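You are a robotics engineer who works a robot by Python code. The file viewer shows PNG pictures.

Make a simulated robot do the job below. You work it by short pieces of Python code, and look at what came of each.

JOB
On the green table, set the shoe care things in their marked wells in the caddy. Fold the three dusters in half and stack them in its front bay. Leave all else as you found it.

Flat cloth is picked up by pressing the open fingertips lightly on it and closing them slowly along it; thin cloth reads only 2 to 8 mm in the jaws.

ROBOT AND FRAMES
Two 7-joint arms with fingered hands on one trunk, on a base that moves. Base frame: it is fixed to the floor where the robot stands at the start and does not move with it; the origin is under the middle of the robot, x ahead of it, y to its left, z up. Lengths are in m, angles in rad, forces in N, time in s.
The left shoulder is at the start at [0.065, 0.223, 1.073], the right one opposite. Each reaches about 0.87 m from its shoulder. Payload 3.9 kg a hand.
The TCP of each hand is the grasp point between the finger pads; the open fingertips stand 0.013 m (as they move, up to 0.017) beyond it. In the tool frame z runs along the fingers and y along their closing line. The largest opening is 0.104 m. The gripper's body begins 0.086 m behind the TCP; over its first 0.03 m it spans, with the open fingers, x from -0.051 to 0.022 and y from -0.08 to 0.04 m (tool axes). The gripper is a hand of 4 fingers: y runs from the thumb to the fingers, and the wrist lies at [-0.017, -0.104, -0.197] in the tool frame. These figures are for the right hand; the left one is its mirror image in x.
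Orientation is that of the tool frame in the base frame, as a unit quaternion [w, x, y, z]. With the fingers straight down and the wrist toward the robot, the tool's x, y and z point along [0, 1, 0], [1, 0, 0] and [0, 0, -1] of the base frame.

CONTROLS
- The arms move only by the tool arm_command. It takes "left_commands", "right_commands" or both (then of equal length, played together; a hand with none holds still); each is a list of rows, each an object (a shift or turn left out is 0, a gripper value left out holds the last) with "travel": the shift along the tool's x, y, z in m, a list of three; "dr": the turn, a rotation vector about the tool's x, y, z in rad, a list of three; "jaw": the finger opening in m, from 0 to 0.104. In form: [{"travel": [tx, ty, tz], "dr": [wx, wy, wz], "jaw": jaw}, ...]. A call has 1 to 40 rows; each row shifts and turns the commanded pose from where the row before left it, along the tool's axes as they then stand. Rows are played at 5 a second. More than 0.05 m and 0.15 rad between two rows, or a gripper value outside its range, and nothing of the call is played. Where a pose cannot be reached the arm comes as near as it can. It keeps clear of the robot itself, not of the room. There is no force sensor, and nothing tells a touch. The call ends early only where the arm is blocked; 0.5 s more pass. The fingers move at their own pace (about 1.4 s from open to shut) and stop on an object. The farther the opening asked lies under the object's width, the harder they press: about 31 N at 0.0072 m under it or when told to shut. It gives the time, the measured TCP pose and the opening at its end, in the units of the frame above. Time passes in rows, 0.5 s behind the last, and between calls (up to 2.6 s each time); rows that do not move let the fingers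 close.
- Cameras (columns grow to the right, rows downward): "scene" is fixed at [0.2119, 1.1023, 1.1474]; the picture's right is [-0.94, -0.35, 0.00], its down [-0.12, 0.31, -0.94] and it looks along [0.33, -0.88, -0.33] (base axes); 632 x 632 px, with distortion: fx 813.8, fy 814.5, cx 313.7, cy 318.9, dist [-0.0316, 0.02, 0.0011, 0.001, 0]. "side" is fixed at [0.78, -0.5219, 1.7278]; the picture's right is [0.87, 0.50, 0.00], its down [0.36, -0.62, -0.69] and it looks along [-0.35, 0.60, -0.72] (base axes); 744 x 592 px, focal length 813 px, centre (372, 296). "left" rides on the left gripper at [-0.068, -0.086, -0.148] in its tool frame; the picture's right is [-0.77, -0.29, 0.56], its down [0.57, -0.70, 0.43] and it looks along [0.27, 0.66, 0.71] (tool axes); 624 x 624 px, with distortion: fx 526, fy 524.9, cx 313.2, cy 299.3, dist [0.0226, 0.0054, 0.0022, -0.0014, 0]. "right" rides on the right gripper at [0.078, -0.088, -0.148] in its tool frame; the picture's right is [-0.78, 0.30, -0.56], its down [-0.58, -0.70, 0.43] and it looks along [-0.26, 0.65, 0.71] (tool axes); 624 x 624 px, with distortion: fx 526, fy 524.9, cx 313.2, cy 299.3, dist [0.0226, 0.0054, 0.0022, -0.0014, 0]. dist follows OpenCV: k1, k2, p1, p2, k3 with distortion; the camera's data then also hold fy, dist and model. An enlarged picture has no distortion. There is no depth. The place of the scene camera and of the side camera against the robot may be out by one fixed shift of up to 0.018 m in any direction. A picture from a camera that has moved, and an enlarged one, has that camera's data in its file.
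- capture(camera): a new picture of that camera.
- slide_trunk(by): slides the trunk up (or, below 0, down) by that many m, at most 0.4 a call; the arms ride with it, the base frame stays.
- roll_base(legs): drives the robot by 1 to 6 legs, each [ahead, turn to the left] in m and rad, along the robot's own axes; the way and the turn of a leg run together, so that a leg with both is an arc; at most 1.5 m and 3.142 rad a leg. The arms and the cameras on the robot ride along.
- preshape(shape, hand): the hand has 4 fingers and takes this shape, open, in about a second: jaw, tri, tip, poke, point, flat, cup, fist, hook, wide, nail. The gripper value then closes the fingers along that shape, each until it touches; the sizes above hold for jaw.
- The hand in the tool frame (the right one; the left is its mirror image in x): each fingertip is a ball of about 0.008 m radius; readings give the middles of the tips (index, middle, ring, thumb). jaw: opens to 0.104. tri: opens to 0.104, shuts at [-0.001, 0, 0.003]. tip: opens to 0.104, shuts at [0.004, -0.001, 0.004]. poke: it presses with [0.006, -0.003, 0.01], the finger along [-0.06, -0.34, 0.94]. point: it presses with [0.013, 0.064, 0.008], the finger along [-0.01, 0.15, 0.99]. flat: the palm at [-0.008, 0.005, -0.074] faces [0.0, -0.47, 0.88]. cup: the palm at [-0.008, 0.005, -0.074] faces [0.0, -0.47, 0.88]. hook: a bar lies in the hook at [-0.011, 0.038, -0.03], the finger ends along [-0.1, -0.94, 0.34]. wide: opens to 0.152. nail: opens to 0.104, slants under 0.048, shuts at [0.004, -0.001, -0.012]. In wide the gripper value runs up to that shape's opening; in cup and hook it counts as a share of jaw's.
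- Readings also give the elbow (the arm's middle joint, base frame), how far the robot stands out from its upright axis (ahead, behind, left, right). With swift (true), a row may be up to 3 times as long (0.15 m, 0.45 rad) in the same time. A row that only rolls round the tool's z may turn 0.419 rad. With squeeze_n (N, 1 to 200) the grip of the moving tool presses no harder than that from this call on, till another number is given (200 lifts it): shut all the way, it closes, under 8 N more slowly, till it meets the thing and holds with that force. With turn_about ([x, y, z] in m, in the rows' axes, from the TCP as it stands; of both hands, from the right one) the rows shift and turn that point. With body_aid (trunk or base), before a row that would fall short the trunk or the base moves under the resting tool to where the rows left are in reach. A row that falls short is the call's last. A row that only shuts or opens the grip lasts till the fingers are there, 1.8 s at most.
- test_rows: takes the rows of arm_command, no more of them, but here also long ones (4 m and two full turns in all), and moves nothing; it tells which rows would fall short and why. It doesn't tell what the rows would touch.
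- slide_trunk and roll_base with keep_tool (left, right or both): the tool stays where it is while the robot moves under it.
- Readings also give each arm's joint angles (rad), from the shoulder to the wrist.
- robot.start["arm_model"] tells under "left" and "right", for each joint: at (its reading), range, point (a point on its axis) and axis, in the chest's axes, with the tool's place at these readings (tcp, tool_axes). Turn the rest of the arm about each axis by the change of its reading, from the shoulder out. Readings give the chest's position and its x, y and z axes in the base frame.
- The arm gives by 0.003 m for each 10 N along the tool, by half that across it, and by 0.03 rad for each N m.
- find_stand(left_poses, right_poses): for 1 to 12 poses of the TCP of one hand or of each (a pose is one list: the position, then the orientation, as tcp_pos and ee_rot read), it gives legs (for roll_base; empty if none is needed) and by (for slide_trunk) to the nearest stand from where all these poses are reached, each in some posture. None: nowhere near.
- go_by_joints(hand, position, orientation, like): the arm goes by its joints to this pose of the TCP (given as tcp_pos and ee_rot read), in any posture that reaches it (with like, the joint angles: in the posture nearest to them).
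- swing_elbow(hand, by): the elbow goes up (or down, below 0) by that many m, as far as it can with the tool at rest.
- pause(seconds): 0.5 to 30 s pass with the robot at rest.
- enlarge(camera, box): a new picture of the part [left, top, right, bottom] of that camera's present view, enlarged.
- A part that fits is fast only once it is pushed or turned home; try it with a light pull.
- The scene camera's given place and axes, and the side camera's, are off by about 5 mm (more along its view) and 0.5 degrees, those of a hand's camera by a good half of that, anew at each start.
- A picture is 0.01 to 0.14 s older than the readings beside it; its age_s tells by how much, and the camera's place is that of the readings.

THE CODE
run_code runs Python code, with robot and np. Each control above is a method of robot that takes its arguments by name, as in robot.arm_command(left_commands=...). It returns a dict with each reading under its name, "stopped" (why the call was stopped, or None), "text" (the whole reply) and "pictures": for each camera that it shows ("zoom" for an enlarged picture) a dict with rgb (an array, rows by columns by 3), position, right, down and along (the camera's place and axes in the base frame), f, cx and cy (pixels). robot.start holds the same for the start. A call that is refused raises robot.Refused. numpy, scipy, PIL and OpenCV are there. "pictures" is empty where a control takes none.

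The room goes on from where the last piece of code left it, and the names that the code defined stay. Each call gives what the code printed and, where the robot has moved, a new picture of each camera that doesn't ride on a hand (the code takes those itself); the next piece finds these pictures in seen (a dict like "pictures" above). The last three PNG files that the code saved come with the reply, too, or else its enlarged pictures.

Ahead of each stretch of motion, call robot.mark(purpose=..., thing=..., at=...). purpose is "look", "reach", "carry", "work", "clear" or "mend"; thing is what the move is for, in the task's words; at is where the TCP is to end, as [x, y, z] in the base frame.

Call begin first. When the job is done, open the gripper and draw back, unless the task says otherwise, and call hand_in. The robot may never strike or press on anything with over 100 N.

Request:
begin()

```text
The code runs in /workdir/runs/start0.
time: 0.0
left_tcp_pos: [0.4025, 0.4532, 0.9747]
left_ee_rot: [0.0, 0.707, 0.707, 0.004]
left_gripper_width: 0.1036
left_shape: jaw
left_fingertips: [[-0.0119, 0.0589, 0.0022], [0.0109, 0.0598, 0.0042], [0.0344, 0.0606, -0.0004], [-0.0004, -0.0607, 0.0013]]
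left_joint angles: [-0.248, 1.0, 0.794, 2.354, 1.246, -1.681, 0.278]
left_elbow: [0.034, 0.4769, 0.936]
right_tcp_pos: [0.5033, -0.0558, 0.9527]
right_ee_rot: [0.002, 0.708, 0.707, 0.003]
right_gripper_width: 0.1036
right_shape: jaw
right_fingertips: [[0.0122, 0.0591, 0.0039], [-0.0105, 0.0594, 0.0033], [-0.0356, 0.0591, 0.0004], [0.0003, -0.0599, 0.0012]]
right_joint angles: [1.267, 1.025, -0.855, 2.03, -2.075, 1.606, -1.969]
right_elbow: [0.3159, -0.4009, 1.0889]
trunk travel left (down, up): [-0.525, 0.415]
robot x, y, heading: [0.0026, 0.0006, 0.001]
stands out: [0.58, 0.24, 0.55, 0.47]
chest position: [0.0002, 0.0002, 1.0721]
chest axes: [[1.0, 0.0, -0.0001], [0.0, 1.0, -0.0001], [0.0001, 0.0001, 1.0]]
at 0 s; pictures: scene, side
```

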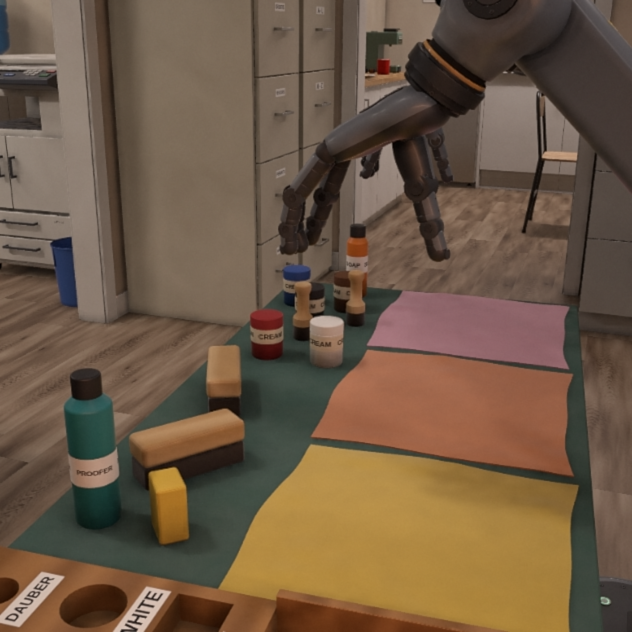

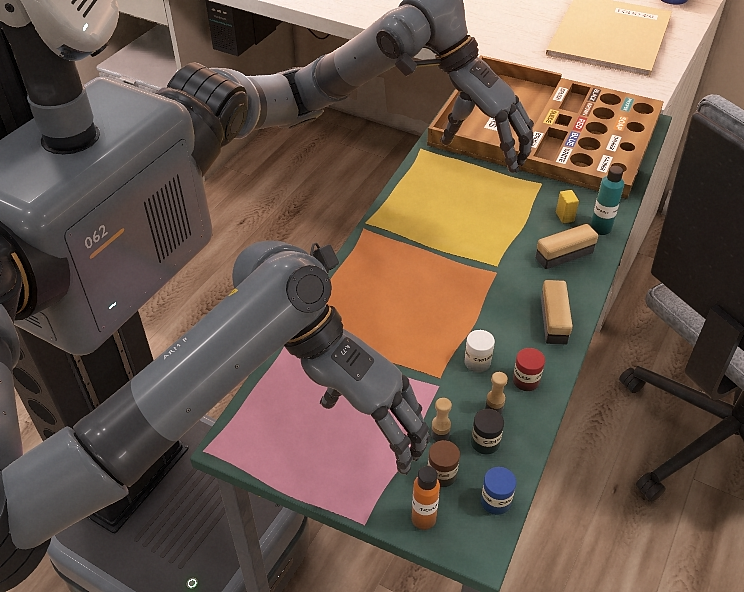

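```python
from PIL import Image
import cv2, json
print(robot.start.keys())
for k,v in robot.start['pictures'].items():
    print(k,{a:b for a,b in v.items() if a!='rgb'})
print(robot.start['arm_model'])
def save(p,name):
    Image.fromarray(np.asarray(p['rgb']).astype(np.uint8)).save(name)
r=robot.enlarge(camera='side',box=[420,40,680,220]); z1=r['pictures']['zoom']; save(z1,'z1.png')
print({a:b for a,b in z1.items() if a!='rgb'}, z1['rgb'].shape)
r=robot.enlarge(camera='side',box=[380,310,580,550]); z2=r['pictures']['zoom']; save(z2,'z2.png')
r=robot.enlarge(camera='side',box=[490,150,670,360]); z3=r['pictures']['zoom']; save(z3,'z3.png')
```

```text
dict_keys(['stopped', 'text', 'time', 'left_tcp_pos', 'left_ee_rot', 'left_gripper_width', 'left_shape', 'left_fingertips', 'left_joint angles', 'left_elbow', 'right_tcp_pos', 'right_ee_rot', 'right_gripper_width', 'right_shape', 'right_fingertips', 'right_joint angles', 'right_elbow', 'trunk travel left (down, up)', 'robot x, y, heading', 'stands out', 'chest position', 'chest axes', 'pictures', 'arm_model'])
scene {'position': array([0.2119, 1.1023, 1.1474]), 'right': array([-0.9365, -0.3508,  0.    ]), 'down': array([-0.1155,  0.3083, -0.9443]), 'along': array([ 0.3312, -0.8843, -0.3292]), 'f': 813.8, 'cx': 313.7, 'cy': 318.9, 'fy': 814.5, 'dist': array([-0.0316,  0.02  ,  0.0011,  0.001 ,  0.    ]), 'model': 'radial', 'age_s': 0.026}
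right {'position': array([0.414 , 0.0231, 1.0996]), 'right': array([ 0.2937, -0.7773,  0.5564]), 'down': array([-0.6942, -0.5736, -0.4349]), 'along': array([ 0.6571, -0.2585, -0.7081]), 'f': 526.0, 'cx': 313.2, 'cy': 299.3, 'fy': 524.9, 'dist': array([ 0.0226,  0.0054,  0.0022, -0.0014,  0.    ]), 'model': 'radial', 'age_s': 0.042}
left {'position': array([0.3166, 0.3844, 1.1214]), 'right': array([-0.2897, -0.7712, -0.5668]), 'down': array([-0.6944,  0.577 , -0.43  ]), 'along': array([ 0.6587,  0.2691, -0.7027]), 'f': 526.0, 'cx': 313.2, 'cy': 299.3, 'fy': 524.9, 'dist': array([ 0.0226,  0.0054,  0.0022, -0.0014,  0.    ]), 'model': 'radial', 'age_s': 0.02}
side {'position': array([ 0.78  , -0.5219,  1.7278]), 'right': array([0.8653, 0.5013, 0.    ]), 'down': array([ 0.3611, -0.6232, -0.6937]), 'along': array([-0.3477,  0.6002, -0.7203]), 'f': 813.3, 'cx': 372.0, 'cy': 296.0, 'age_s': 0.033}
{'left': {'at': [-0.24749, 0.9999, 0.79395, 2.35375, 1.24599, -1.67988, 0.27733], 'range': [[-1.15192, 2.96706], [-0.40143, 2.56563], [-2.56563, 2.56563], [0.03491, 2.51327], [-2.86234, 2.86234], [-2.00713, 2.00713], [-3.00197, 3.00197]], 'point': [[0.0699, 0.1534, 0.0001], [0.0648, 0.2228, 0.0007], [0.0486, 0.2952, -0.0442], [0.0343, 0.4772, -0.1365], [0.1226, 0.4739, -0.066], [0.2968, 0.4689, 0.0987], [0.3302, 0.4691, 0.055]], 'axis': [[0.0, -0.9553, -0.2956], [0.9696, 0.0724, -0.2339], [0.1873, -0.8346, 0.5181], [0.5809, -0.3312, -0.7436], [-0.6936, 0.2767, -0.6651], [-0.2183, -0.9606, -0.172], [-0.6069, -0.0044, 0.7948]], 'slides': [False, False, False, False, False, False, False], 'tcp': [0.4025, 0.4532, -0.0973], 'tool_axes': [[0.0007, 1.0, 0.006], [1.0, -0.0007, 0.0064], [0.0064, 0.006, -1.0]]}, 'right': {'at': [1.26624, 1.02486, -0.85556, 2.02964, -2.0745, 1.6057, -1.96943],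 'range': [[-1.15192, 2.96706], [-0.40143, 2.56563], [-2.56563, 2.56563], [0.03491, 2.51327], [-2.86234, 2.86234], [-2.00713, 2.00713], [-3.00197, 3.00197]], 'point': [[0.0699, -0.1536, 0.0001], [0.0895, -0.2189, 0.0138], [0.1514, -0.2796, 0.0122], [0.3161, -0.401, 0.017], [0.3754, -0.3103, 0.0493], [0.3972, -0.0731, 0.0765], [0.4306, -0.073, 0.0328]], 'axis': [[0.0, -0.9554, 0.2954], [-0.2998, -0.2818, -0.9114], [0.7142, -0.6997, -0.0185], [-0.1885, -0.2177, 0.9576], [0.2881, 0.92, 0.2658], [-0.7313, 0.3906, -0.5591], [0.6078, 0.0013, -0.7941]], 'slides': [False, False, False, False, False, False, False], 'tcp': [0.5031, -0.0559, -0.1192], 'tool_axes': [[0.0013, 1.0, 0.0027], [1.0, -0.0013, 0.0075], [0.0075, 0.0026, -1.0]]}}
{'position': array([ 0.78  , -0.5219,  1.7278]), 'right': array([0.8653, 0.5013, 0.    ]), 'down': array([ 0.3611, -0.6232, -0.6937]), 'along': array([-0.3477,  0.6002, -0.7203]), 'f': 2327.2, 'cx': -137.4, 'cy': 771.0, 'age_s': 0.033} (592, 744, 3)
at 0 s; pictures: z1.png, z2.png, z3.png
```

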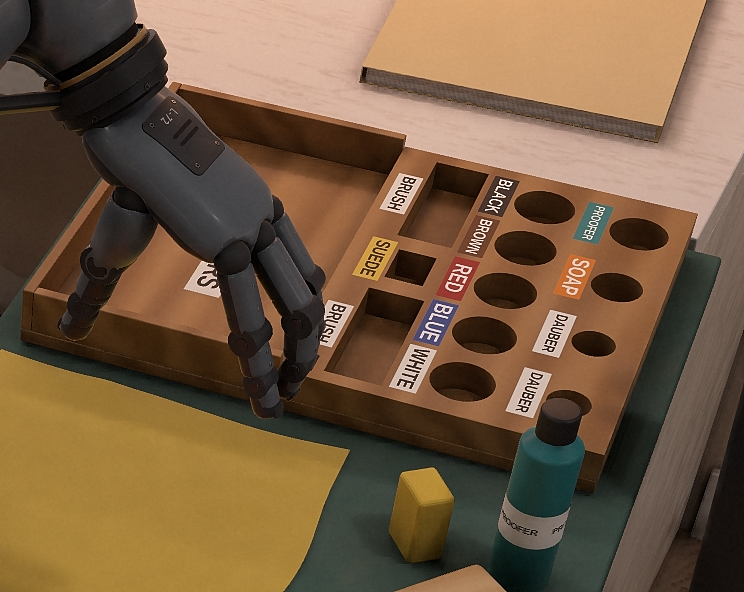

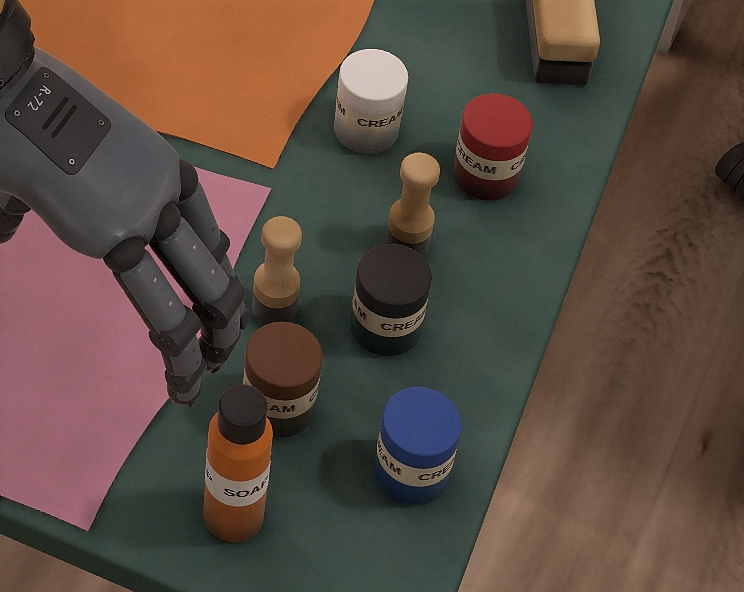

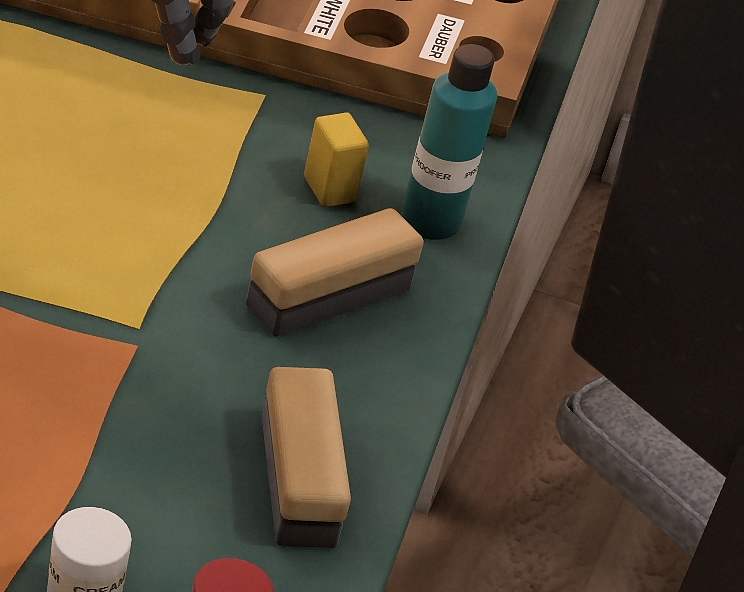

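```python
P0=dict(robot.start['pictures'])
save(P0['left'],'l0.png'); save(P0['right'],'r0.png')
r=robot.enlarge(camera='scene',box=[230,210,400,380]); s1=r['pictures']['zoom']; save(s1,'s1.png')
```

```text
at 0 s; pictures: l0.png, r0.png, s1.png
```

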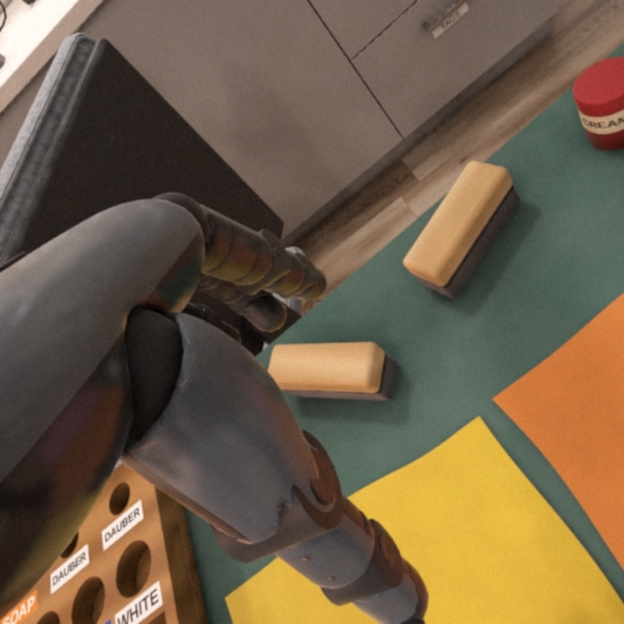

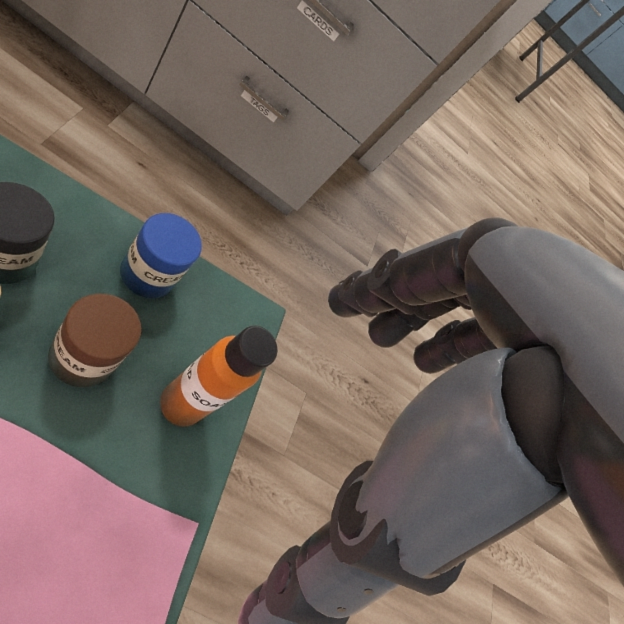

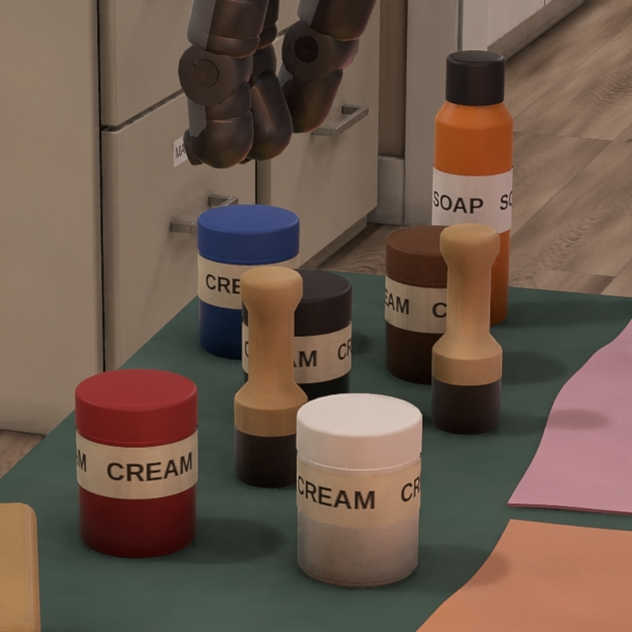

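```python
def ray(p,u,v):
    f=p['f']; fy=p.get('fy',f)
    if 'dist' in p and p.get('dist') is not None:
        K=np.array([[f,0,p['cx']],[0,fy,p['cy']],[0,0,1]])
        x,y=cv2.undistortPoints(np.array([[[u,v]]],float),K,np.array(p['dist'],float))[0,0]
    else:
        x=(u-p['cx'])/f; y=(v-p['cy'])/fy
    d=np.array(p['right'])*x+np.array(p['down'])*y+np.array(p['along'])
    return np.array(p['position'],float), d/np.linalg.norm(d)
def onz(p,u,v,z):
    o,d=ray(p,u,v); return o+d*(z-o[2])/d[2]
def proj(p,X):
    X=np.atleast_2d(np.array(X,float))-np.array(p['position'])
    x=X@np.array(p['right']); y=X@np.array(p['down']); z=X@np.array(p['along'])
    x=x/z;y=y/z
    if 'dist' in p and p.get('dist') is not None:
        k1,k2,p1,p2,k3=p['dist']; r2=x*x+y*y
        c=1+k1*r2+k2*r2*r2+k3*r2**3
        x,y=x*c+2*p1*x*y+p2*(r2+2*x*x), y*c+p1*(r2+2*y*y)+2*p2*x*y
    return np.stack([p['f']*x+p['cx'],p.get('fy',p['f'])*y+p['cy']],1)
def tri(*obs):
    A=np.zeros((3,3));b=np.zeros(3);rs=[]
    for p,u,v in obs:
        o,d=ray(p,u,v);M=np.eye(3)-np.outer(d,d);A+=M;b+=M@o;rs.append((o,M))
    X=np.linalg.solve(A,b)
    return X.round(4),[round(float(np.linalg.norm(M@(X-o))),4) for o,M in rs]
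def zoom(cam,box,name=None):
    r=robot.enlarge(camera=cam,box=[int(b) for b in box]); z=r['pictures']['zoom']
    if name: save(z,name)
    return z
s2=zoom('scene',[40,330,280,570],'s2.png')
s3=zoom('scene',[0,332,300,632],'s3.png')
s4=zoom('scene',[300,260,632,592],'s4.png')
```

```text
at 0 s; pictures: s2.png, s3.png, s4.png
```

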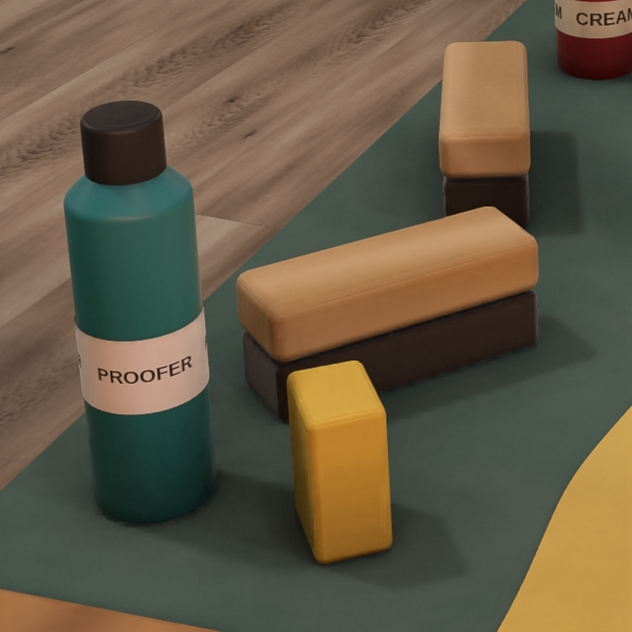

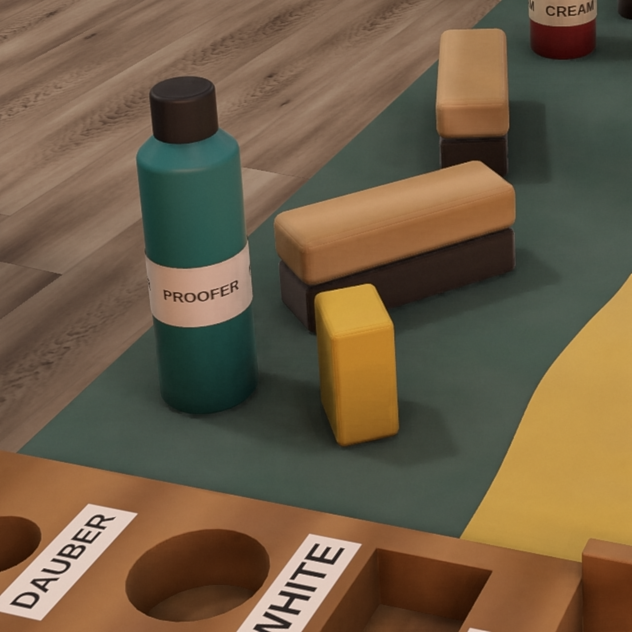

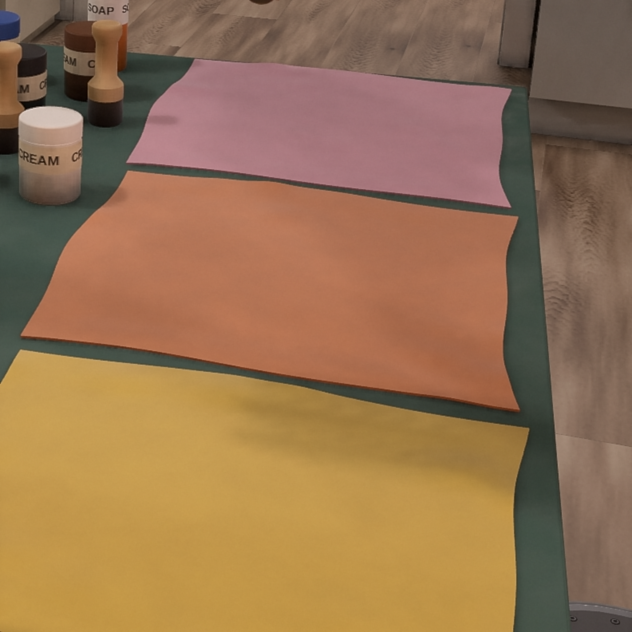

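```python
L0,R0,S0,C0=P0['left'],P0['right'],P0['side'],P0['scene']
print('yel far right',tri((z3,139,328),(s4,20,350)),tri((z3,139,328),(L0,480,416)),tri((s4,20,350),(L0,480,416)))
print('or far left',tri((z3,137,346),(s4,21,337)),tri((z3,137,346),(L0,493,399)),tri((s4,21,337),(L0,493,399)))
print('or far right',tri((z2,275,167),(s4,128,171)))
print('pink far left',tri((z2,271,188),(s4,127,162)))
print('pink far right',tri((z2,90,530),(s4,194,59)),tri((z2,90,530),(R0,198,522)),tri((s4,194,59),(R0,198,522)))
print('yel far left',tri((z3,265,95),(L0,225,597)))
print('soap top',tri((z2,242,404),(s1,476,57)),tri((z2,242,404),(R0,257,345)),tri((s1,476,57),(R0,257,345)))
print('blue top',tri((z2,421,419),(s1,248,216)),tri((z2,421,419),(R0,170,239)),tri((s1,248,216),(R0,170,239)))
print('brown top',tri((z2,283,353),(R0,103,326)))
print('red top',tri((z2,497,120),(s1,137,386)))
print('white top',tri((z2,373,74),(s1,360,412)))
print('proofer top',tri((z3,474,56),(s2,122,116)))
print('suede top',tri((z3,342,131),(s2,338,391)))
```

```text
yel far right (array([0.4651, 0.4411, 0.7712]), [0.002, 0.002]) (array([0.4661, 0.4402, 0.7713]), [0.0015, 0.0015]) (array([0.4643, 0.4392, 0.7707]), [0.0007, 0.0007])
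or far left (array([0.4701, 0.4267, 0.7708]), [0.0021, 0.0021]) (array([0.4714, 0.4265, 0.7707]), [0.0011, 0.0011]) (array([0.4693, 0.4256, 0.7708]), [0.0011, 0.0011])
or far right (array([0.4881, 0.1798, 0.7707]), [0.0032, 0.0032])
pink far left (array([0.4934, 0.1643, 0.7709]), [0.0031, 0.0031])
pink far right (array([ 0.5118, -0.0824,  0.7701]), [0.0037, 0.0037]) (array([ 0.5139, -0.0832,  0.7707]), [0.0023, 0.0023]) (array([ 0.5103, -0.0847,  0.7705]), [0.0017, 0.0017])
yel far left (array([0.4485, 0.6827, 0.7734]), [0.0029, 0.0029])
soap top (array([ 0.5722, -0.0382,  0.8791]), [0.0037, 0.0037]) (array([ 0.5733, -0.0377,  0.876 ]), [0.0028, 0.0028]) (array([ 0.5685, -0.0385,  0.8795]), [0.0, 0.0])
blue top (array([0.6432, 0.0311, 0.8244]), [0.0032, 0.0032]) (array([0.644 , 0.032 , 0.8195]), [0.0032, 0.0032]) (array([0.6396, 0.0295, 0.8234]), [0.001, 0.001])
brown top (array([0.5646, 0.0318, 0.8207]), [0.0031, 0.0031])
red top (array([0.601, 0.236, 0.824]), [0.0028, 0.0028])
white top (array([0.5234, 0.2332, 0.8232]), [0.0027, 0.0027])
proofer top (array([0.584 , 0.6206, 0.9002]), [0.0023, 0.0023])
suede top (array([0.518 , 0.6179, 0.8192]), [0.0023, 0.0023])
at 0 s; pictures: none, as the robot has not moved
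```

```python
z4=zoom('side',[545,75,675,200],'z4.png')
z5=zoom('side',[420,50,570,190],'z5.png')
l1=zoom('left',[0,424,240,624],'l1.png')
```

```text
at 0 s; pictures: z4.png, z5.png, l1.png
```

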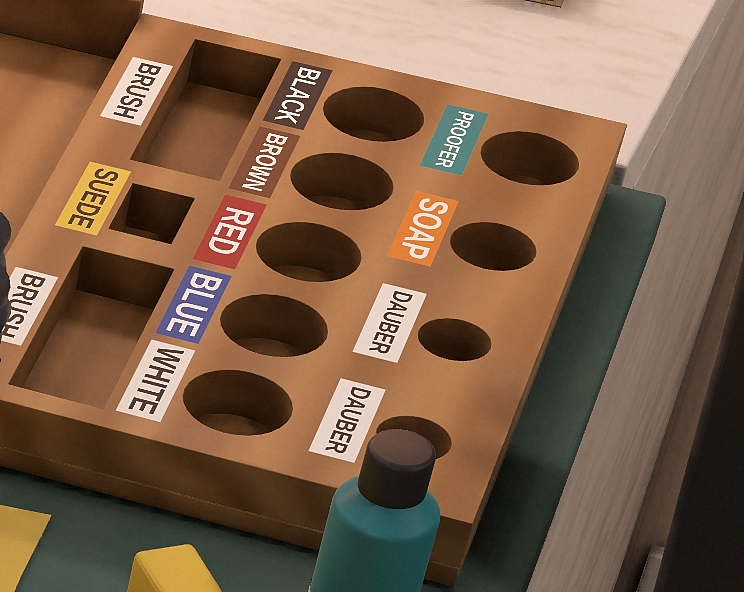

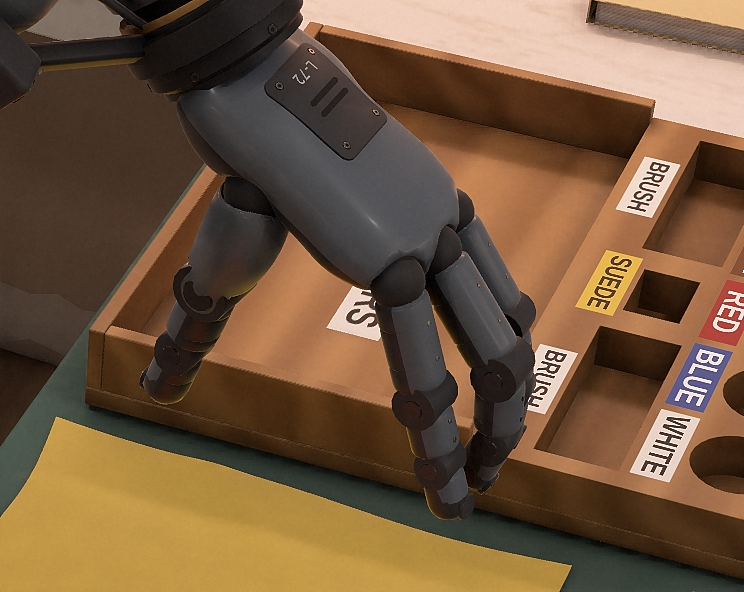

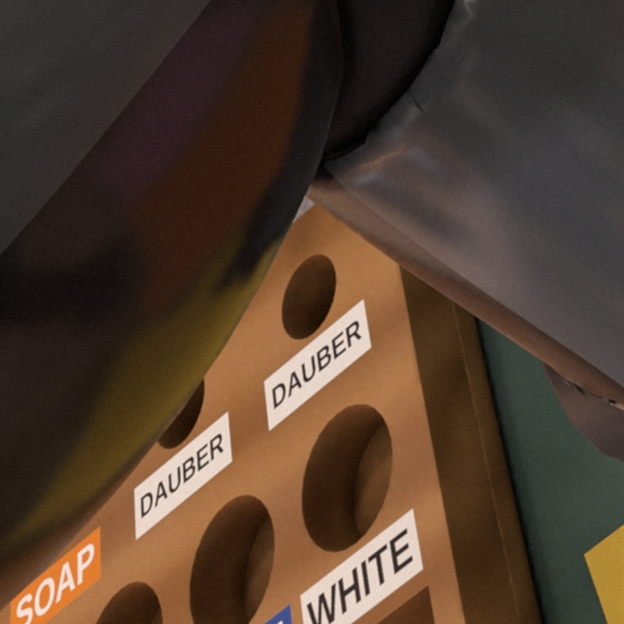

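```python
from scipy.optimize import least_squares
from scipy.spatial.transform import Rotation as Rot
def tag(p,c): p['cam']=c; return p
for p in (z1,z2,z3,z4,z5,S0): tag(p,'side')
for p in (s1,s2,s3,s4,C0): tag(p,'scene')
tag(L0,'left');tag(l1,'left');tag(R0,'right')
CORR={c:np.zeros(6) for c in ('side','scene','left','right')}
def corr(p,x=None):
    x=CORR[p['cam']] if x is None else x
    A=np.stack([p['right'],p['down'],p['along']],1).astype(float)
    U,_,Vt=np.linalg.svd(A);A=U@Vt
    q=dict(p); q['position']=np.array(p['position'])+A@x[:3]
    B=A@Rot.from_rotvec(x[3:]).as_matrix()
    q['right'],q['down'],q['along']=B.T
    return q
OBS={
'yfr':[(z3,139,328),(s4,20,350),(L0,480,416)],
'ofl':[(z3,137,346),(s4,21,337),(L0,493,399)],
'ofr':[(z2,275,167),(s4,128,171)],
'pfl':[(z2,271,188),(s4,127,162)],
'pfr':[(z2,90,530),(s4,194,59),(R0,198,522)],
'yfl':[(z3,265,95),(L0,225,597),(z5,572,565)],
'soap':[(z2,242,404),(s1,476,57),(R0,257,345)],
'blue':[(z2,421,419),(s1,248,216),(R0,170,239)],
'brown':[(z2,283,353),(R0,103,326)],
'red':[(z2,497,120),(s1,137,386)],
'white':[(z2,373,74),(s1,360,412)],
'proofer':[(z3,474,56),(s2,122,116)],
'wwell':[(z4,238,402),(s3,198,575),(l1,347,478)],
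'd1':[(z4,353,462),(s3,90,504),(l1,365,299)],
'd2':[(z4,309,450),(s3,137,513),(l1,371,347)],
'd3':[(z4,341,379),(s3,41,620),(l1,270,430)],
'd4':[(z4,382,389),(l1,264,382)],
'w1':[(z4,162,421),(s3,310,534),(l1,413,509)],
'w2':[(z4,116,410),(s3,361,544),(l1,423,571)],
'b1':[(z4,104,408),(s3,376,548),(l1,429,585)],
'b2':[(z4,9,384),(s3,491,570)],
'ynr':[(S0,365,224),(s4,529,428)],
'onl':[(S0,364,230),(s4,520,410)],
'pnr':[(S0,203,451),(s4,512,89)],
}
def BA(OBS,extra=None):
    cams=['side','scene','left','right']; names=list(OBS)
    X0=np.array([tri(*OBS[n])[0] for n in names])
    def res(x):
        c={k:x[6*i:6*i+6] for i,k in enumerate(cams)}; X=x[24:].reshape(-1,3); r=[]
        for n,Xi in zip(names,X):
            for p,u,v in OBS[n]:
                q=corr(p,c[p['cam']]); 
                sig=max(1.0,0.5*p['f']/{'side':813,'scene':813,'left':526,'right':526}[p['cam']])
                r+=list((proj(q,Xi)[0]-[u,v])/sig)
        for k in cams:
            s=(0.008,0.009) if k in('side','scene') else (0.003,0.005)
            r+=list(c[k][:3]/s[0])+list(c[k][3:]/s[1])
        if extra: r+=extra(c,dict(zip(names,X)))
        return np.array(r)
    s=least_squares(res,np.r_[np.zeros(24),X0.ravel()],loss='soft_l1')
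    return {k:s.x[6*i:6*i+6] for i,k in enumerate(cams)},dict(zip(names,s.x[24:].reshape(-1,3))),s
def ex(c,X):
    zs=np.array([X[k][2] for k in ('yfr','ofl','ofr','pfl','pfr','yfl','ynr','onl','pnr')])
    z2_=np.array([X[k][2] for k in ('wwell','d1','d2','d3','d4','w1','w2','b1','b2')])
    return list((zs-zs.mean())/0.0007)+list((z2_-z2_.mean())/0.0005)
CORR,XX,sol=BA(OBS,ex)
np.set_printoptions(precision=4,suppress=True,linewidth=150)
for k in CORR: print(k,CORR[k])
for k in XX: print(k,XX[k])
print(np.sqrt(np.mean(sol.fun**2)),np.abs(sol.fun).max())
```

```text
side [ 0.0019  0.0008 -0.0014 -0.0048 -0.0037  0.0023]
scene [-0.0001  0.0043  0.0015 -0.0028 -0.004  -0.0088]
left [ 0.0006 -0.     -0.0011 -0.0016  0.0049  0.0023]
right [-0.0005 -0.0009  0.     -0.0002 -0.0002  0.0019]
yfr [0.4661 0.4388 0.7626]
ofl [0.4712 0.4247 0.7624]
ofr [0.4899 0.1772 0.7626]
pfl [0.4953 0.1618 0.7627]
pfr [ 0.5147 -0.0858  0.7625]
yfl [0.4481 0.6855 0.7628]
soap [ 0.5751 -0.0399  0.8711]
blue [0.6459 0.0303 0.8152]
brown [0.5661 0.0305 0.8147]
red [0.603  0.2352 0.8151]
white [0.5253 0.2314 0.815 ]
proofer [0.585  0.6205 0.891 ]
wwell [0.4961 0.7498 0.7946]
d1 [0.549  0.7339 0.7951]
d2 [0.5315 0.7327 0.7954]
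d3 [0.5268 0.7841 0.7952]
d4 [0.5443 0.7859 0.7953]
w1 [0.4743 0.7212 0.7953]
w2 [0.4563 0.7198 0.7953]
b1 [0.4517 0.7187 0.7947]
b2 [0.4132 0.7154 0.795 ]
ynr [0.2152 0.4215 0.7624]
onl [0.2205 0.4061 0.7625]
pnr [ 0.2626 -0.1024  0.7626]
0.3277136477257714 1.1067436556345749
at 0 s; pictures: none, as the robot has not moved
```

```python
from PIL import ImageDraw
def Rq(q): return Rot.from_quat([q[1],q[2],q[3],q[0]])
def tips(r,h): return np.array(r[h+'_tcp_pos'])+Rq(r[h+'_ee_rot']).apply(np.array(r[h+'_fingertips']))
def overlay(p,pts,name,rad=None,col='lime',base=None):
    im=base or Image.fromarray(np.asarray(p['rgb']).astype(np.uint8)); d=ImageDraw.Draw(im)
    for X in pts:
        u,v=proj(p,X)[0]
        r=2 if rad is None else rad*p['f']/np.dot(np.array(X)-p['position'],p['along'])
        d.ellipse([u-r,v-r,u+r,v+r],outline=col)
    if name: im.save(name)
    return im
TL=tips(robot.start,'left');TR=tips(robot.start,'right')
ta=tag(zoom('side',[425,100,550,200]),'side'); tb=tag(zoom('side',[310,380,440,485]),'side'); tc=tag(zoom('scene',[270,110,470,310]),'scene')
for p,n in((ta,'a'),(tb,'b'),(tc,'c')):
    im=overlay(p,np.r_[TL,TR],None,0.008,'red'); overlay(corr(p),np.r_[TL,TR],'t'+n+'.png',0.008,'lime',im)
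```

```text
at 0 s; pictures: ta.png, tb.png, tc.png
```

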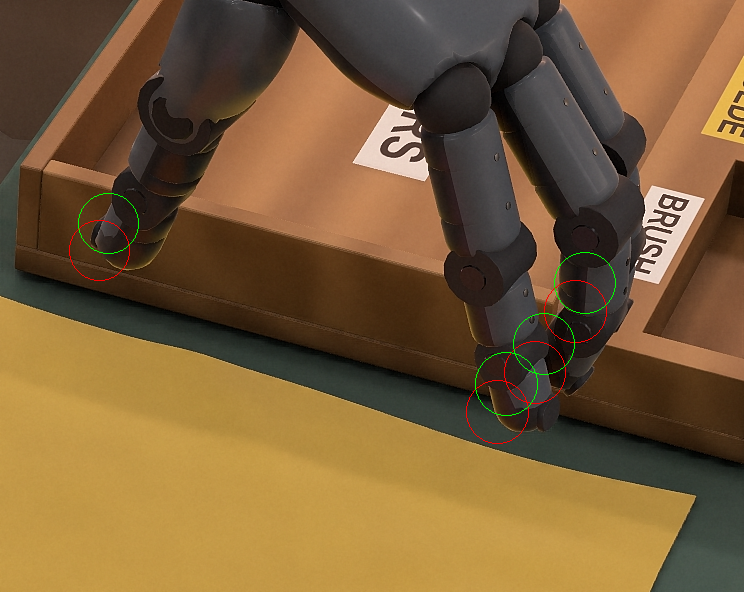

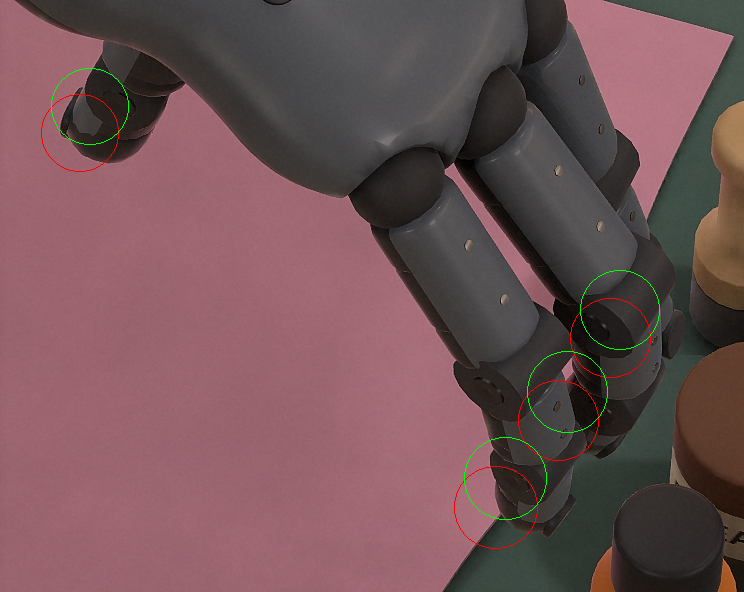

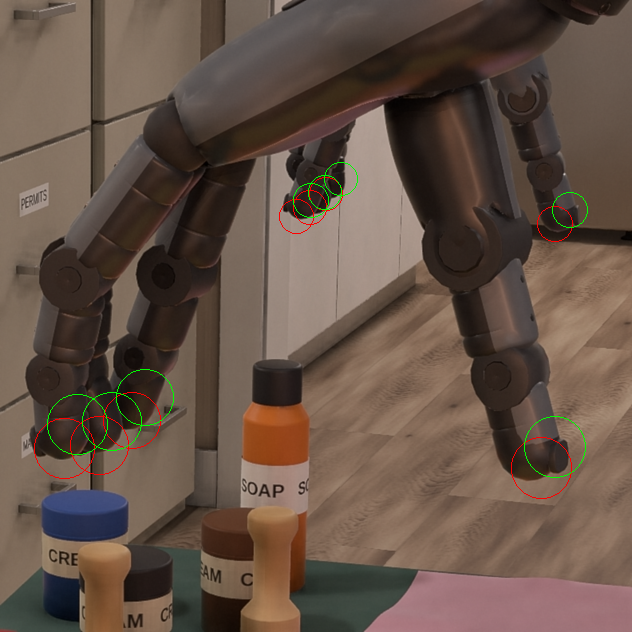

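```python
ANCH=[(ta,127,240,TL[3]),(ta,521,402,TL[0]),(ta,562,366,TL[1]),(tb,108,123,TR[3]),(tb,535,493,TR[0]),(tb,591,420,TR[1]),(tc,524,450,TL[3]),(tc,63,428,TL[2]),(tc,137,397,TL[0]),(tc,556,217,TR[3])]
def ex2(c,X):
    r=ex(c,X)
    for p,u,v,T in ANCH:
        q=corr(p,c[p['cam']]); dist=np.dot(T-q['position'],q['along'])
        r+=list((proj(q,T)[0]-[u,v])*dist/p['f']/0.0025)
    return r
CORR,XX,sol=BA(OBS,ex2)
for k in CORR: print(k,CORR[k])
for k in XX: print(k,XX[k])
print(np.sqrt(np.mean(sol.fun**2)),sol.fun[-20:])
```

```text
side [-0.0006 -0.0037  0.0015 -0.0045 -0.0044  0.0016]
scene [ 0.0046  0.0036 -0.001  -0.002  -0.0046 -0.0091]
left [ 0.0003  0.002  -0.0044 -0.0059  0.0034  0.0029]
right [-0.0018 -0.0002 -0.0039 -0.0013 -0.002   0.002 ]
yfr [0.4609 0.4404 0.7654]
ofl [0.466  0.4264 0.7652]
ofr [0.4849 0.1792 0.7655]
pfl [0.4902 0.1638 0.7655]
pfr [ 0.51   -0.0834  0.7655]
yfl [0.4426 0.6867 0.7657]
soap [ 0.5702 -0.0376  0.8739]
blue [0.6407 0.0324 0.818 ]
brown [0.5611 0.0325 0.8178]
red [0.5977 0.2372 0.8178]
white [0.5202 0.2333 0.8177]
proofer [0.5793 0.622  0.8935]
wwell [0.4904 0.751  0.7973]
d1 [0.5433 0.7352 0.7978]
d2 [0.5258 0.7339 0.7981]
d3 [0.521  0.7852 0.7979]
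d4 [0.5385 0.7872 0.798 ]
w1 [0.4688 0.7224 0.798 ]
w2 [0.4508 0.721  0.798 ]
b1 [0.4463 0.7199 0.7974]
b2 [0.4078 0.7166 0.7978]
ynr [0.2105 0.423  0.7652]
onl [0.2158 0.4077 0.7653]
pnr [ 0.2583 -0.1002  0.7655]
1.1759662225001615 [ -0.481   -0.0735   0.077   -0.0835  -0.2647  -0.5139  -0.3573   0.6258   8.0766 -12.6487  -0.6183  -0.1091   1.4122   0.2387  -0.1888   0.1354
  -0.8408   0.6222   0.8023  -0.5341]
at 0 s; pictures: none, as the robot has not moved
```

```python
ANCH[4]=(tb,535,493,TR[2])
CORR,XX,sol=BA(OBS,ex2)
for k in CORR: print(k,CORR[k])
for k in XX: print(k,XX[k])
print(np.sqrt(np.mean(sol.fun**2)),sol.fun[-20:])
ZT=XX['yfr'][2]-0.002; ZC=XX['d1'][2]
Z1,Z2,Z3,Z4,Z5,Sc1,Sc2,Sc3,Sc4=[corr(p) for p in (z1,z2,z3,z4,z5,s1,s2,s3,s4)]
wells={'black':((323,424),113),'brown':((291,393),181),'red':((257,361),251),'blue':((220,328),325),'white':((183,293),402),'proofer':((481,579),157),'soap':((450,536),246),'d2':((418,491),339),'d1':((377,452),438)}
for k,((a,b),v) in wells.items():
    print(k,onz(Z4,(a+b)/2,v,ZC),'dia',np.linalg.norm(onz(Z4,a,v,ZC)-onz(Z4,b,v,ZC)))
for k,c in {'brushA':[(9,384),(104,408),(173,268),(82,246)],'brushB':[(131,160),(221,181),(281,58),(195,39)],'suede':[(108,228),(173,243),(195,198),(132,183)],'caddy':[(472,523),(627,123),(139,13)]}.items():
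    c=np.array([onz(Z4,u,v,ZC) for u,v in c]); print(k,c.mean(0)); print(c); print(np.linalg.norm(c-np.roll(c,-1,0),axis=1), np.degrees(np.arctan2(*(np.roll(c,-1,0)-c)[:,[1,0]].T)))
```

```text
side [-0.0023 -0.0024 -0.0014 -0.0041 -0.0036  0.0024]
scene [ 0.0039  0.0037 -0.0021 -0.0022 -0.0035 -0.0088]
left [ 0.0005  0.0018 -0.005  -0.0054  0.004   0.0035]
right [-0.0009  0.0008 -0.0039 -0.0022 -0.0013  0.002 ]
yfr [0.4609 0.4399 0.7648]
ofl [0.4661 0.4259 0.7646]
ofr [0.4847 0.1781 0.7648]
pfl [0.4901 0.1626 0.7649]
pfr [ 0.5097 -0.0852  0.7648]
yfl [0.4429 0.6869 0.7651]
soap [ 0.57   -0.0393  0.8734]
blue [0.6407 0.0308 0.8174]
brown [0.561  0.0309 0.8173]
red [0.5979 0.236  0.8173]
white [0.5202 0.2323 0.8172]
proofer [0.5798 0.6219 0.8931]
wwell [0.4909 0.7512 0.7968]
d1 [0.5438 0.7354 0.7973]
d2 [0.5263 0.7341 0.7976]
d3 [0.5215 0.7855 0.7974]
d4 [0.5391 0.7875 0.7975]
w1 [0.4691 0.7226 0.7975]
w2 [0.4512 0.7212 0.7975]
b1 [0.4466 0.7202 0.7969]
b2 [0.4081 0.7169 0.7973]
ynr [0.21   0.4228 0.7646]
onl [0.2153 0.4074 0.7647]
pnr [ 0.2573 -0.1018  0.7649]
0.39857249722230453 [-0.3564 -0.1684  0.1305 -0.2549 -0.2313 -0.6767  0.153   0.158  -0.6443  0.384  -0.1931 -0.6909  1.3361  0.2112 -0.1798  0.1174 -0.8636  0.607
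  0.4908 -0.5396]
black [0.4705 0.977  0.7973] dia 0.043837815817079614
brown [0.4758 0.9201 0.7973] dia 0.04333062044690422
red [0.481  0.8638 0.7973] dia 0.04323413330082338
blue [0.4861 0.807  0.7973] dia 0.043903108625227893
white [0.4913 0.7505 0.7973] dia 0.043709252557664266
proofer [0.5397 0.9774 0.7973] dia 0.041916981941504124
soap [0.5462 0.9053 0.7973] dia 0.035781222356885425
d2 [0.5528 0.8341 0.7973] dia 0.029530946849354416
d1 [0.5597 0.7627 0.7973] dia 0.029470726401230583
brushA [0.4221 0.7703 0.7973]
[[0.4078 0.7163 0.7973]
 [0.4466 0.7203 0.7973]
 [0.4362 0.8243 0.7973]
 [0.3977 0.8203 0.7973]]
[0.039  0.1045 0.0387 0.1045] [   5.909    95.6883 -174.1902  -84.4433]
brushB [0.4066 0.9447 0.7973]
[[0.3922 0.8905 0.7973]
 [0.4312 0.8945 0.7973]
 [0.4206 0.999  0.7973]
 [0.3821 0.9949 0.7973]]
[0.0392 0.105  0.0387 0.1049] [   5.9027   95.7816 -173.8813  -84.4714]
suede [0.4143 0.8576 0.7973]
[[0.4023 0.838  0.7973]
 [0.4298 0.8412 0.7973]
 [0.4261 0.877  0.7973]
 [0.3989 0.8744 0.7973]]
[0.0277 0.036  0.0273 0.0365] [   6.6762   95.903  -174.3887  -84.7019]
caddy [0.5056 0.9163 0.7973]
[[0.5958 0.7221 0.7973]
 [0.5682 1.0238 0.7973]
 [0.3527 1.0029 0.7973]]
[0.303  0.2165 0.3714] [  95.2364 -174.4414  -49.1031]
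at 0 s; pictures: none, as the robot has not moved
```

```python
def dia(p,a,b,v,z): return round(np.linalg.norm(onz(p,a,v,z)-onz(p,b,v,z)),4)
print('jar',dia(Z2,339,408,74,.8173),dia(Z2,382,461,419,.8173),dia(Z2,357,431,274,.8173), 'black',onz(Z2,394,274,.8173))
print('jar scene', np.linalg.norm(onz(Sc1,76,386,.8173)-onz(Sc1,198,386,.8173)))
print('dauberA top',tri((Z2,420,165),(Sc1,272,273)),'dauberB top',tri((Z2,282,229),(Sc1,470,229)))
def wid(p,a,b,X): return round((b-a)/p['f']*np.dot(np.array(X)-p['position'],p['along']),4)
def hz(p,v,X):
    zs=np.linspace(0.7,0.95,2501); P=np.c_[np.full_like(zs,X[0]),np.full_like(zs,X[1]),zs]; return zs[np.argmin(abs(proj(p,P)[:,1]-v))]
dA=tri((Z2,420,165),(Sc1,272,273))[0]; dB=tri((Z2,282,229),(Sc1,470,229))[0]
print('dauber knob',wid(Sc1,242,303,dA),'neck',wid(Sc1,249,294,dA),'collar',wid(Sc1,432,503,dB),'bristle',wid(Sc1,433,501,dB))
print([hz(Sc1,v,dB) for v in (229,245,265,335,350,378,424)])
sp=XX['soap']; print('soap cap',wid(Sc1,446,505,sp),'body',wid(Sc1,434,513,sp),[hz(Sc1,v,sp) for v in (57,98,120,315)])
pp=XX['proofer']; print('proofer cap',wid(Sc2,81,163,pp),'body',wid(Sc2,65,194,pp+[0,0,-.025]),[hz(Sc2,v,pp) for v in (116,168,200,490)])
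print('suede bottom', onz(Sc2,317,565,ZT),onz(Sc2,394,548,ZT),onz(Z3,327,208,ZT),onz(Z3,357,202,ZT),onz(Z3,304,175,ZT))
print('suede top', tri((Z3,342,131),(Sc2,338,391)))
for z in (0.816,):
    print([onz(Sc2,u,v,z) for u,v in ((287,373),(360,358),(386,413),(309,429))])
    print([onz(Z3,u,v,z) for u,v in ((316,117),(350,111),(368,146),(335,152))])
print('brush1 bottom',[onz(Z3,u,v,ZT) for u,v in ((246,303),(277,337),(412,287))],[onz(Sc2,u,v,ZT) for u,v in ((247,382),(283,421),(538,345))])
print('brush2 bottom',[onz(Z3,u,v,ZT) for u,v in ((276,546),(337,547))], [onz(corr(L0),u,v,ZT) for u,v in ((452,298),(521,202))])
print('brush top',tri((Z3,337,248),(Sc2,387,260),(corr(L0),324,356)),tri((Z3,308,436),(Sc2,486,92),(corr(L0),452,216)))
print('bay',[onz(Z5,u,v,0.81) for u,v in ((88,328),(310,22),(655,100),(104,331))], onz(Z5,85,403,ZT))
print(tri((Z5,655,100),(Z5,655,100)) if 0 else '', hz(Z5,328,onz(Z5,85,403,ZT)))
print('cloth', [onz(corr(S0),u,v,ZT+.002) for u,v in ((421,149),(542,183),(498,265),(365,224),(364,230),(497,272),(441,378),(439,386),(366,524),(203,451))])
print('table', [onz(corr(S0),u,v,ZT) for u,v in ((193,457),(672,117),(500,590))],onz(corr(R0),286,311,ZT))
```

```text
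jar 0.0412 0.0408 0.0406 black [0.591  0.1065 0.8173]
jar scene 0.04051306498123165
dauberA top (array([0.5774, 0.166 , 0.8392]), [0.0, 0.0]) dauberB top (array([0.5304, 0.0878, 0.8395]), [0.0001, 0.0001])
dauber knob 0.0212 neck 0.0157 collar 0.026 bristle 0.0249
[np.float64(0.8394999999999999), np.float64(0.8333999999999999), np.float64(0.8257), np.float64(0.7987), np.float64(0.7928999999999999), np.float64(0.7818999999999999), np.float64(0.7636999999999999)]
soap cap 0.0238 body 0.0319 [np.float64(0.8734999999999999), np.float64(0.8566), np.float64(0.8473999999999999), np.float64(0.7643)]
proofer cap 0.0244 body 0.0389 [np.float64(0.8931), np.float64(0.8761), np.float64(0.8655999999999999), np.float64(0.764)]
suede bottom [0.5126 0.6366 0.7628] [0.4953 0.6204 0.7628] [0.5189 0.6019 0.7628] [0.5334 0.6169 0.7628] [0.4944 0.625  0.7628]
suede top (array([0.5137, 0.6179, 0.8121]), [0.0003, 0.0003])
[array([0.5295, 0.6201, 0.816 ]), array([0.5136, 0.6041, 0.816 ]), array([0.4903, 0.6293, 0.816 ]), array([0.5066, 0.6452, 0.816 ])]
[array([0.496 , 0.6183, 0.816 ]), array([0.5124, 0.6345, 0.816 ]), array([0.5342, 0.6075, 0.816 ]), array([0.5186, 0.5919, 0.816 ])]
brush1 bottom [array([0.5077, 0.4944, 0.7628]), array([0.5352, 0.476 , 0.7628]), array([0.5906, 0.5584, 0.7628])] [array([0.5913, 0.5522, 0.7628]), array([0.566 , 0.5697, 0.7628]), array([0.5083, 0.4913, 0.7628])]
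brush2 bottom [array([0.5963, 0.3212, 0.7628]), array([0.6257, 0.3372, 0.7628])] [array([0.5558, 0.4109, 0.7628]), array([0.5945, 0.3236, 0.7628])]
brush top (array([0.5507, 0.5189, 0.8041]), [0.0032, 0.0024, 0.0031]) (array([0.5894, 0.3718, 0.8028]), [0.0014, 0.0009, 0.002])
bay [array([0.1992, 0.6832, 0.81  ]), array([0.1732, 0.9816, 0.81  ]), array([0.3547, 0.9985, 0.81  ]), array([0.2067, 0.6847, 0.81  ])] [0.1965 0.69   0.7628]
 0.8049
cloth [array([0.1928, 0.6705, 0.7648]), array([0.4413, 0.689 , 0.7648]), array([0.4603, 0.4433, 0.7648]), array([0.2105, 0.4215, 0.7648]), array([0.2171, 0.4067, 0.7648]), array([0.4658, 0.4269, 0.7648]), array([0.4858, 0.178 , 0.7648]), array([0.49  , 0.1631, 0.7648]), array([ 0.5092, -0.0838,  0.7648]), array([ 0.2569, -0.1016,  0.7648])]
table [array([ 0.2499, -0.1154,  0.7628]), array([0.5922, 1.0304, 0.7628]), array([ 0.6951, -0.0768,  0.7628])] [ 0.6934 -0.0803  0.7628]
at 0 s; pictures: none, as the robot has not moved
```

```python
za=tag(zoom('side',[0,300,370,592],'za.png'),'side')
zb=tag(zoom('side',[0,0,420,335],'zb.png'),'side')
zc=tag(zoom('scene',[432,0,632,632],'zc.png'),'scene')
```

```text
at 0 s; pictures: za.png, zb.png, zc.png
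```

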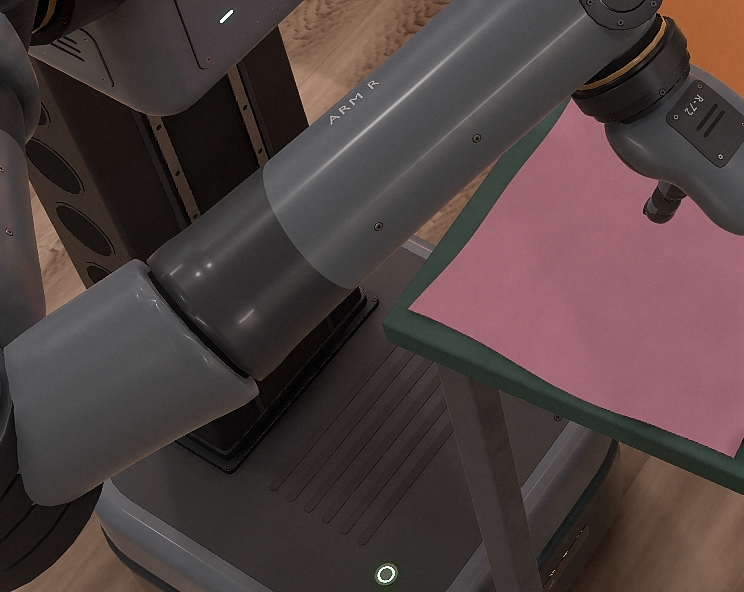

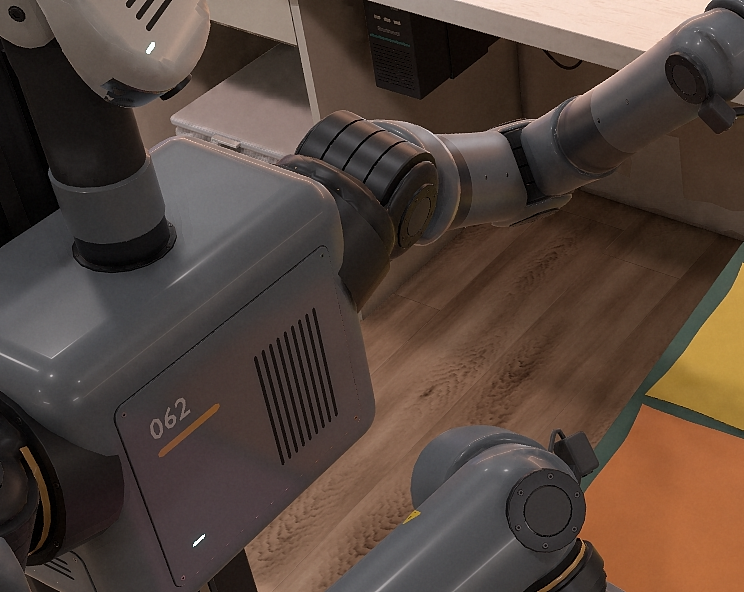

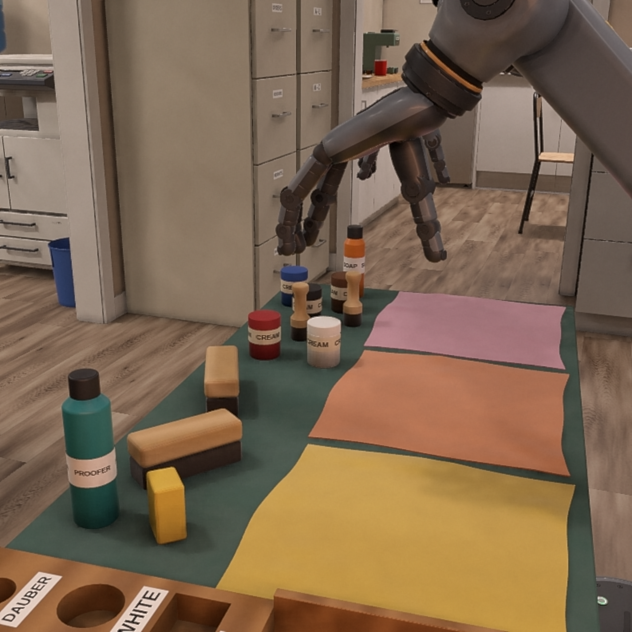

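```python
ZA,ZB=corr(za),corr(zb); CS=corr(C0); SS=corr(S0)
print('LED',tri((ZA,386,574),(CS,605,601)))
for h in (0.15,0.2,0.25,0.3):
    print(h,[onz(ZA,u,v,h)[:2] for u,v in ((386,574),(100,490),(612,440),(410,238),(230,472),(378,298),(450,592))])
print('leg',[onz(ZA,465,380,z) for z in (0.72,0.70,0.68)],[onz(ZA,515,590,z) for z in (0.5,0.45,0.4)])
def onx(p,u,v,x):
    o,d=ray(p,u,v); return o+d*(x-o[0])/d[0]
for x in (0.09,0.11,0.13,0.15):
    print(x,[onx(ZB,u,v,x) for u,v in ((124,414),(325,254),(183,582),(365,420))])
print('white desk edge',[onz(SS,u,v,0.74) for u,v in ((235,0),(400,58))], 'panel',onz(ZB,312,110,0.3),onz(ZB,600,195,0.0),onz(ZB,740,240,0.0))
print('scene floor',[onz(CS,u,v,0) for u,v in ((632,335),(580,325),(120,320),(250,335))])
```

```text
LED (array([ 0.146 , -0.12  ,  0.2551]), [0.0002, 0.0002])
0.15 [array([ 0.1008, -0.0914]), array([-0.2141, -0.1691]), array([0.2155, 0.1449]), array([-0.1333,  0.244 ]), array([-0.1109, -0.0861]), array([-0.1131,  0.1601]), array([ 0.1676, -0.0741])]
0.2 [array([ 0.1222, -0.105 ]), array([-0.1828, -0.1802]), array([0.2333, 0.1238]), array([-0.1045,  0.2197]), array([-0.0828, -0.0999]), array([-0.0849,  0.1385]), array([ 0.1869, -0.0883])]
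0.25 [array([ 0.1437, -0.1186]), array([-0.1514, -0.1914]), array([0.2511, 0.1027]), array([-0.0757,  0.1955]), array([-0.0547, -0.1137]), array([-0.0568,  0.1169]), array([ 0.2062, -0.1025])]
0.3 [array([ 0.1651, -0.1323]), array([-0.12  , -0.2026]), array([0.2688, 0.0815]), array([-0.0469,  0.1712]), array([-0.0266, -0.1275]), array([-0.0286,  0.0953]), array([ 0.2255, -0.1167])]
leg [array([ 0.3038, -0.1086,  0.72  ]), array([ 0.2944, -0.1005,  0.7   ]), array([ 0.285 , -0.0923,  0.68  ])] [array([ 0.3453, -0.147 ,  0.5   ]), array([ 0.3277, -0.1317,  0.45  ]), array([ 0.3101, -0.1164,  0.4   ])]
0.09 [array([ 0.09  , -0.0719,  1.0711]), array([0.09  , 0.1431, 1.0697]), array([ 0.09  , -0.0739,  0.8988]), array([0.09  , 0.1496, 0.8913])]
0.11 [array([ 0.11  , -0.085 ,  1.0903]), array([0.11  , 0.1238, 1.089 ]), array([ 0.11 , -0.087,  0.923]), array([0.11  , 0.13  , 0.9157])]
0.13 [array([ 0.13  , -0.0981,  1.1095]), array([0.13  , 0.1044, 1.1082]), array([ 0.13  , -0.1   ,  0.9472]), array([0.13  , 0.1105, 0.9401])]
0.15 [array([ 0.15  , -0.1112,  1.1286]), array([0.15  , 0.0851, 1.1274]), array([ 0.15  , -0.1131,  0.9714]), array([0.15  , 0.0909, 0.9645])]
white desk edge [array([-0.5393,  1.0325,  0.74  ]), array([-0.0303,  0.9915,  0.74  ])] panel [-1.0279  1.2682  0.3   ] [-0.6496  1.6784  0.    ] [-0.3146  1.682   0.    ]
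scene floor [array([ 0.0923, -2.2483,  0.    ]), array([ 0.2989, -2.2939,  0.    ]), array([ 2.1148, -1.6254,  0.    ]), array([ 1.5296, -1.6668,  0.    ])]
at 0 s; pictures: none, as the robot has not moved
```

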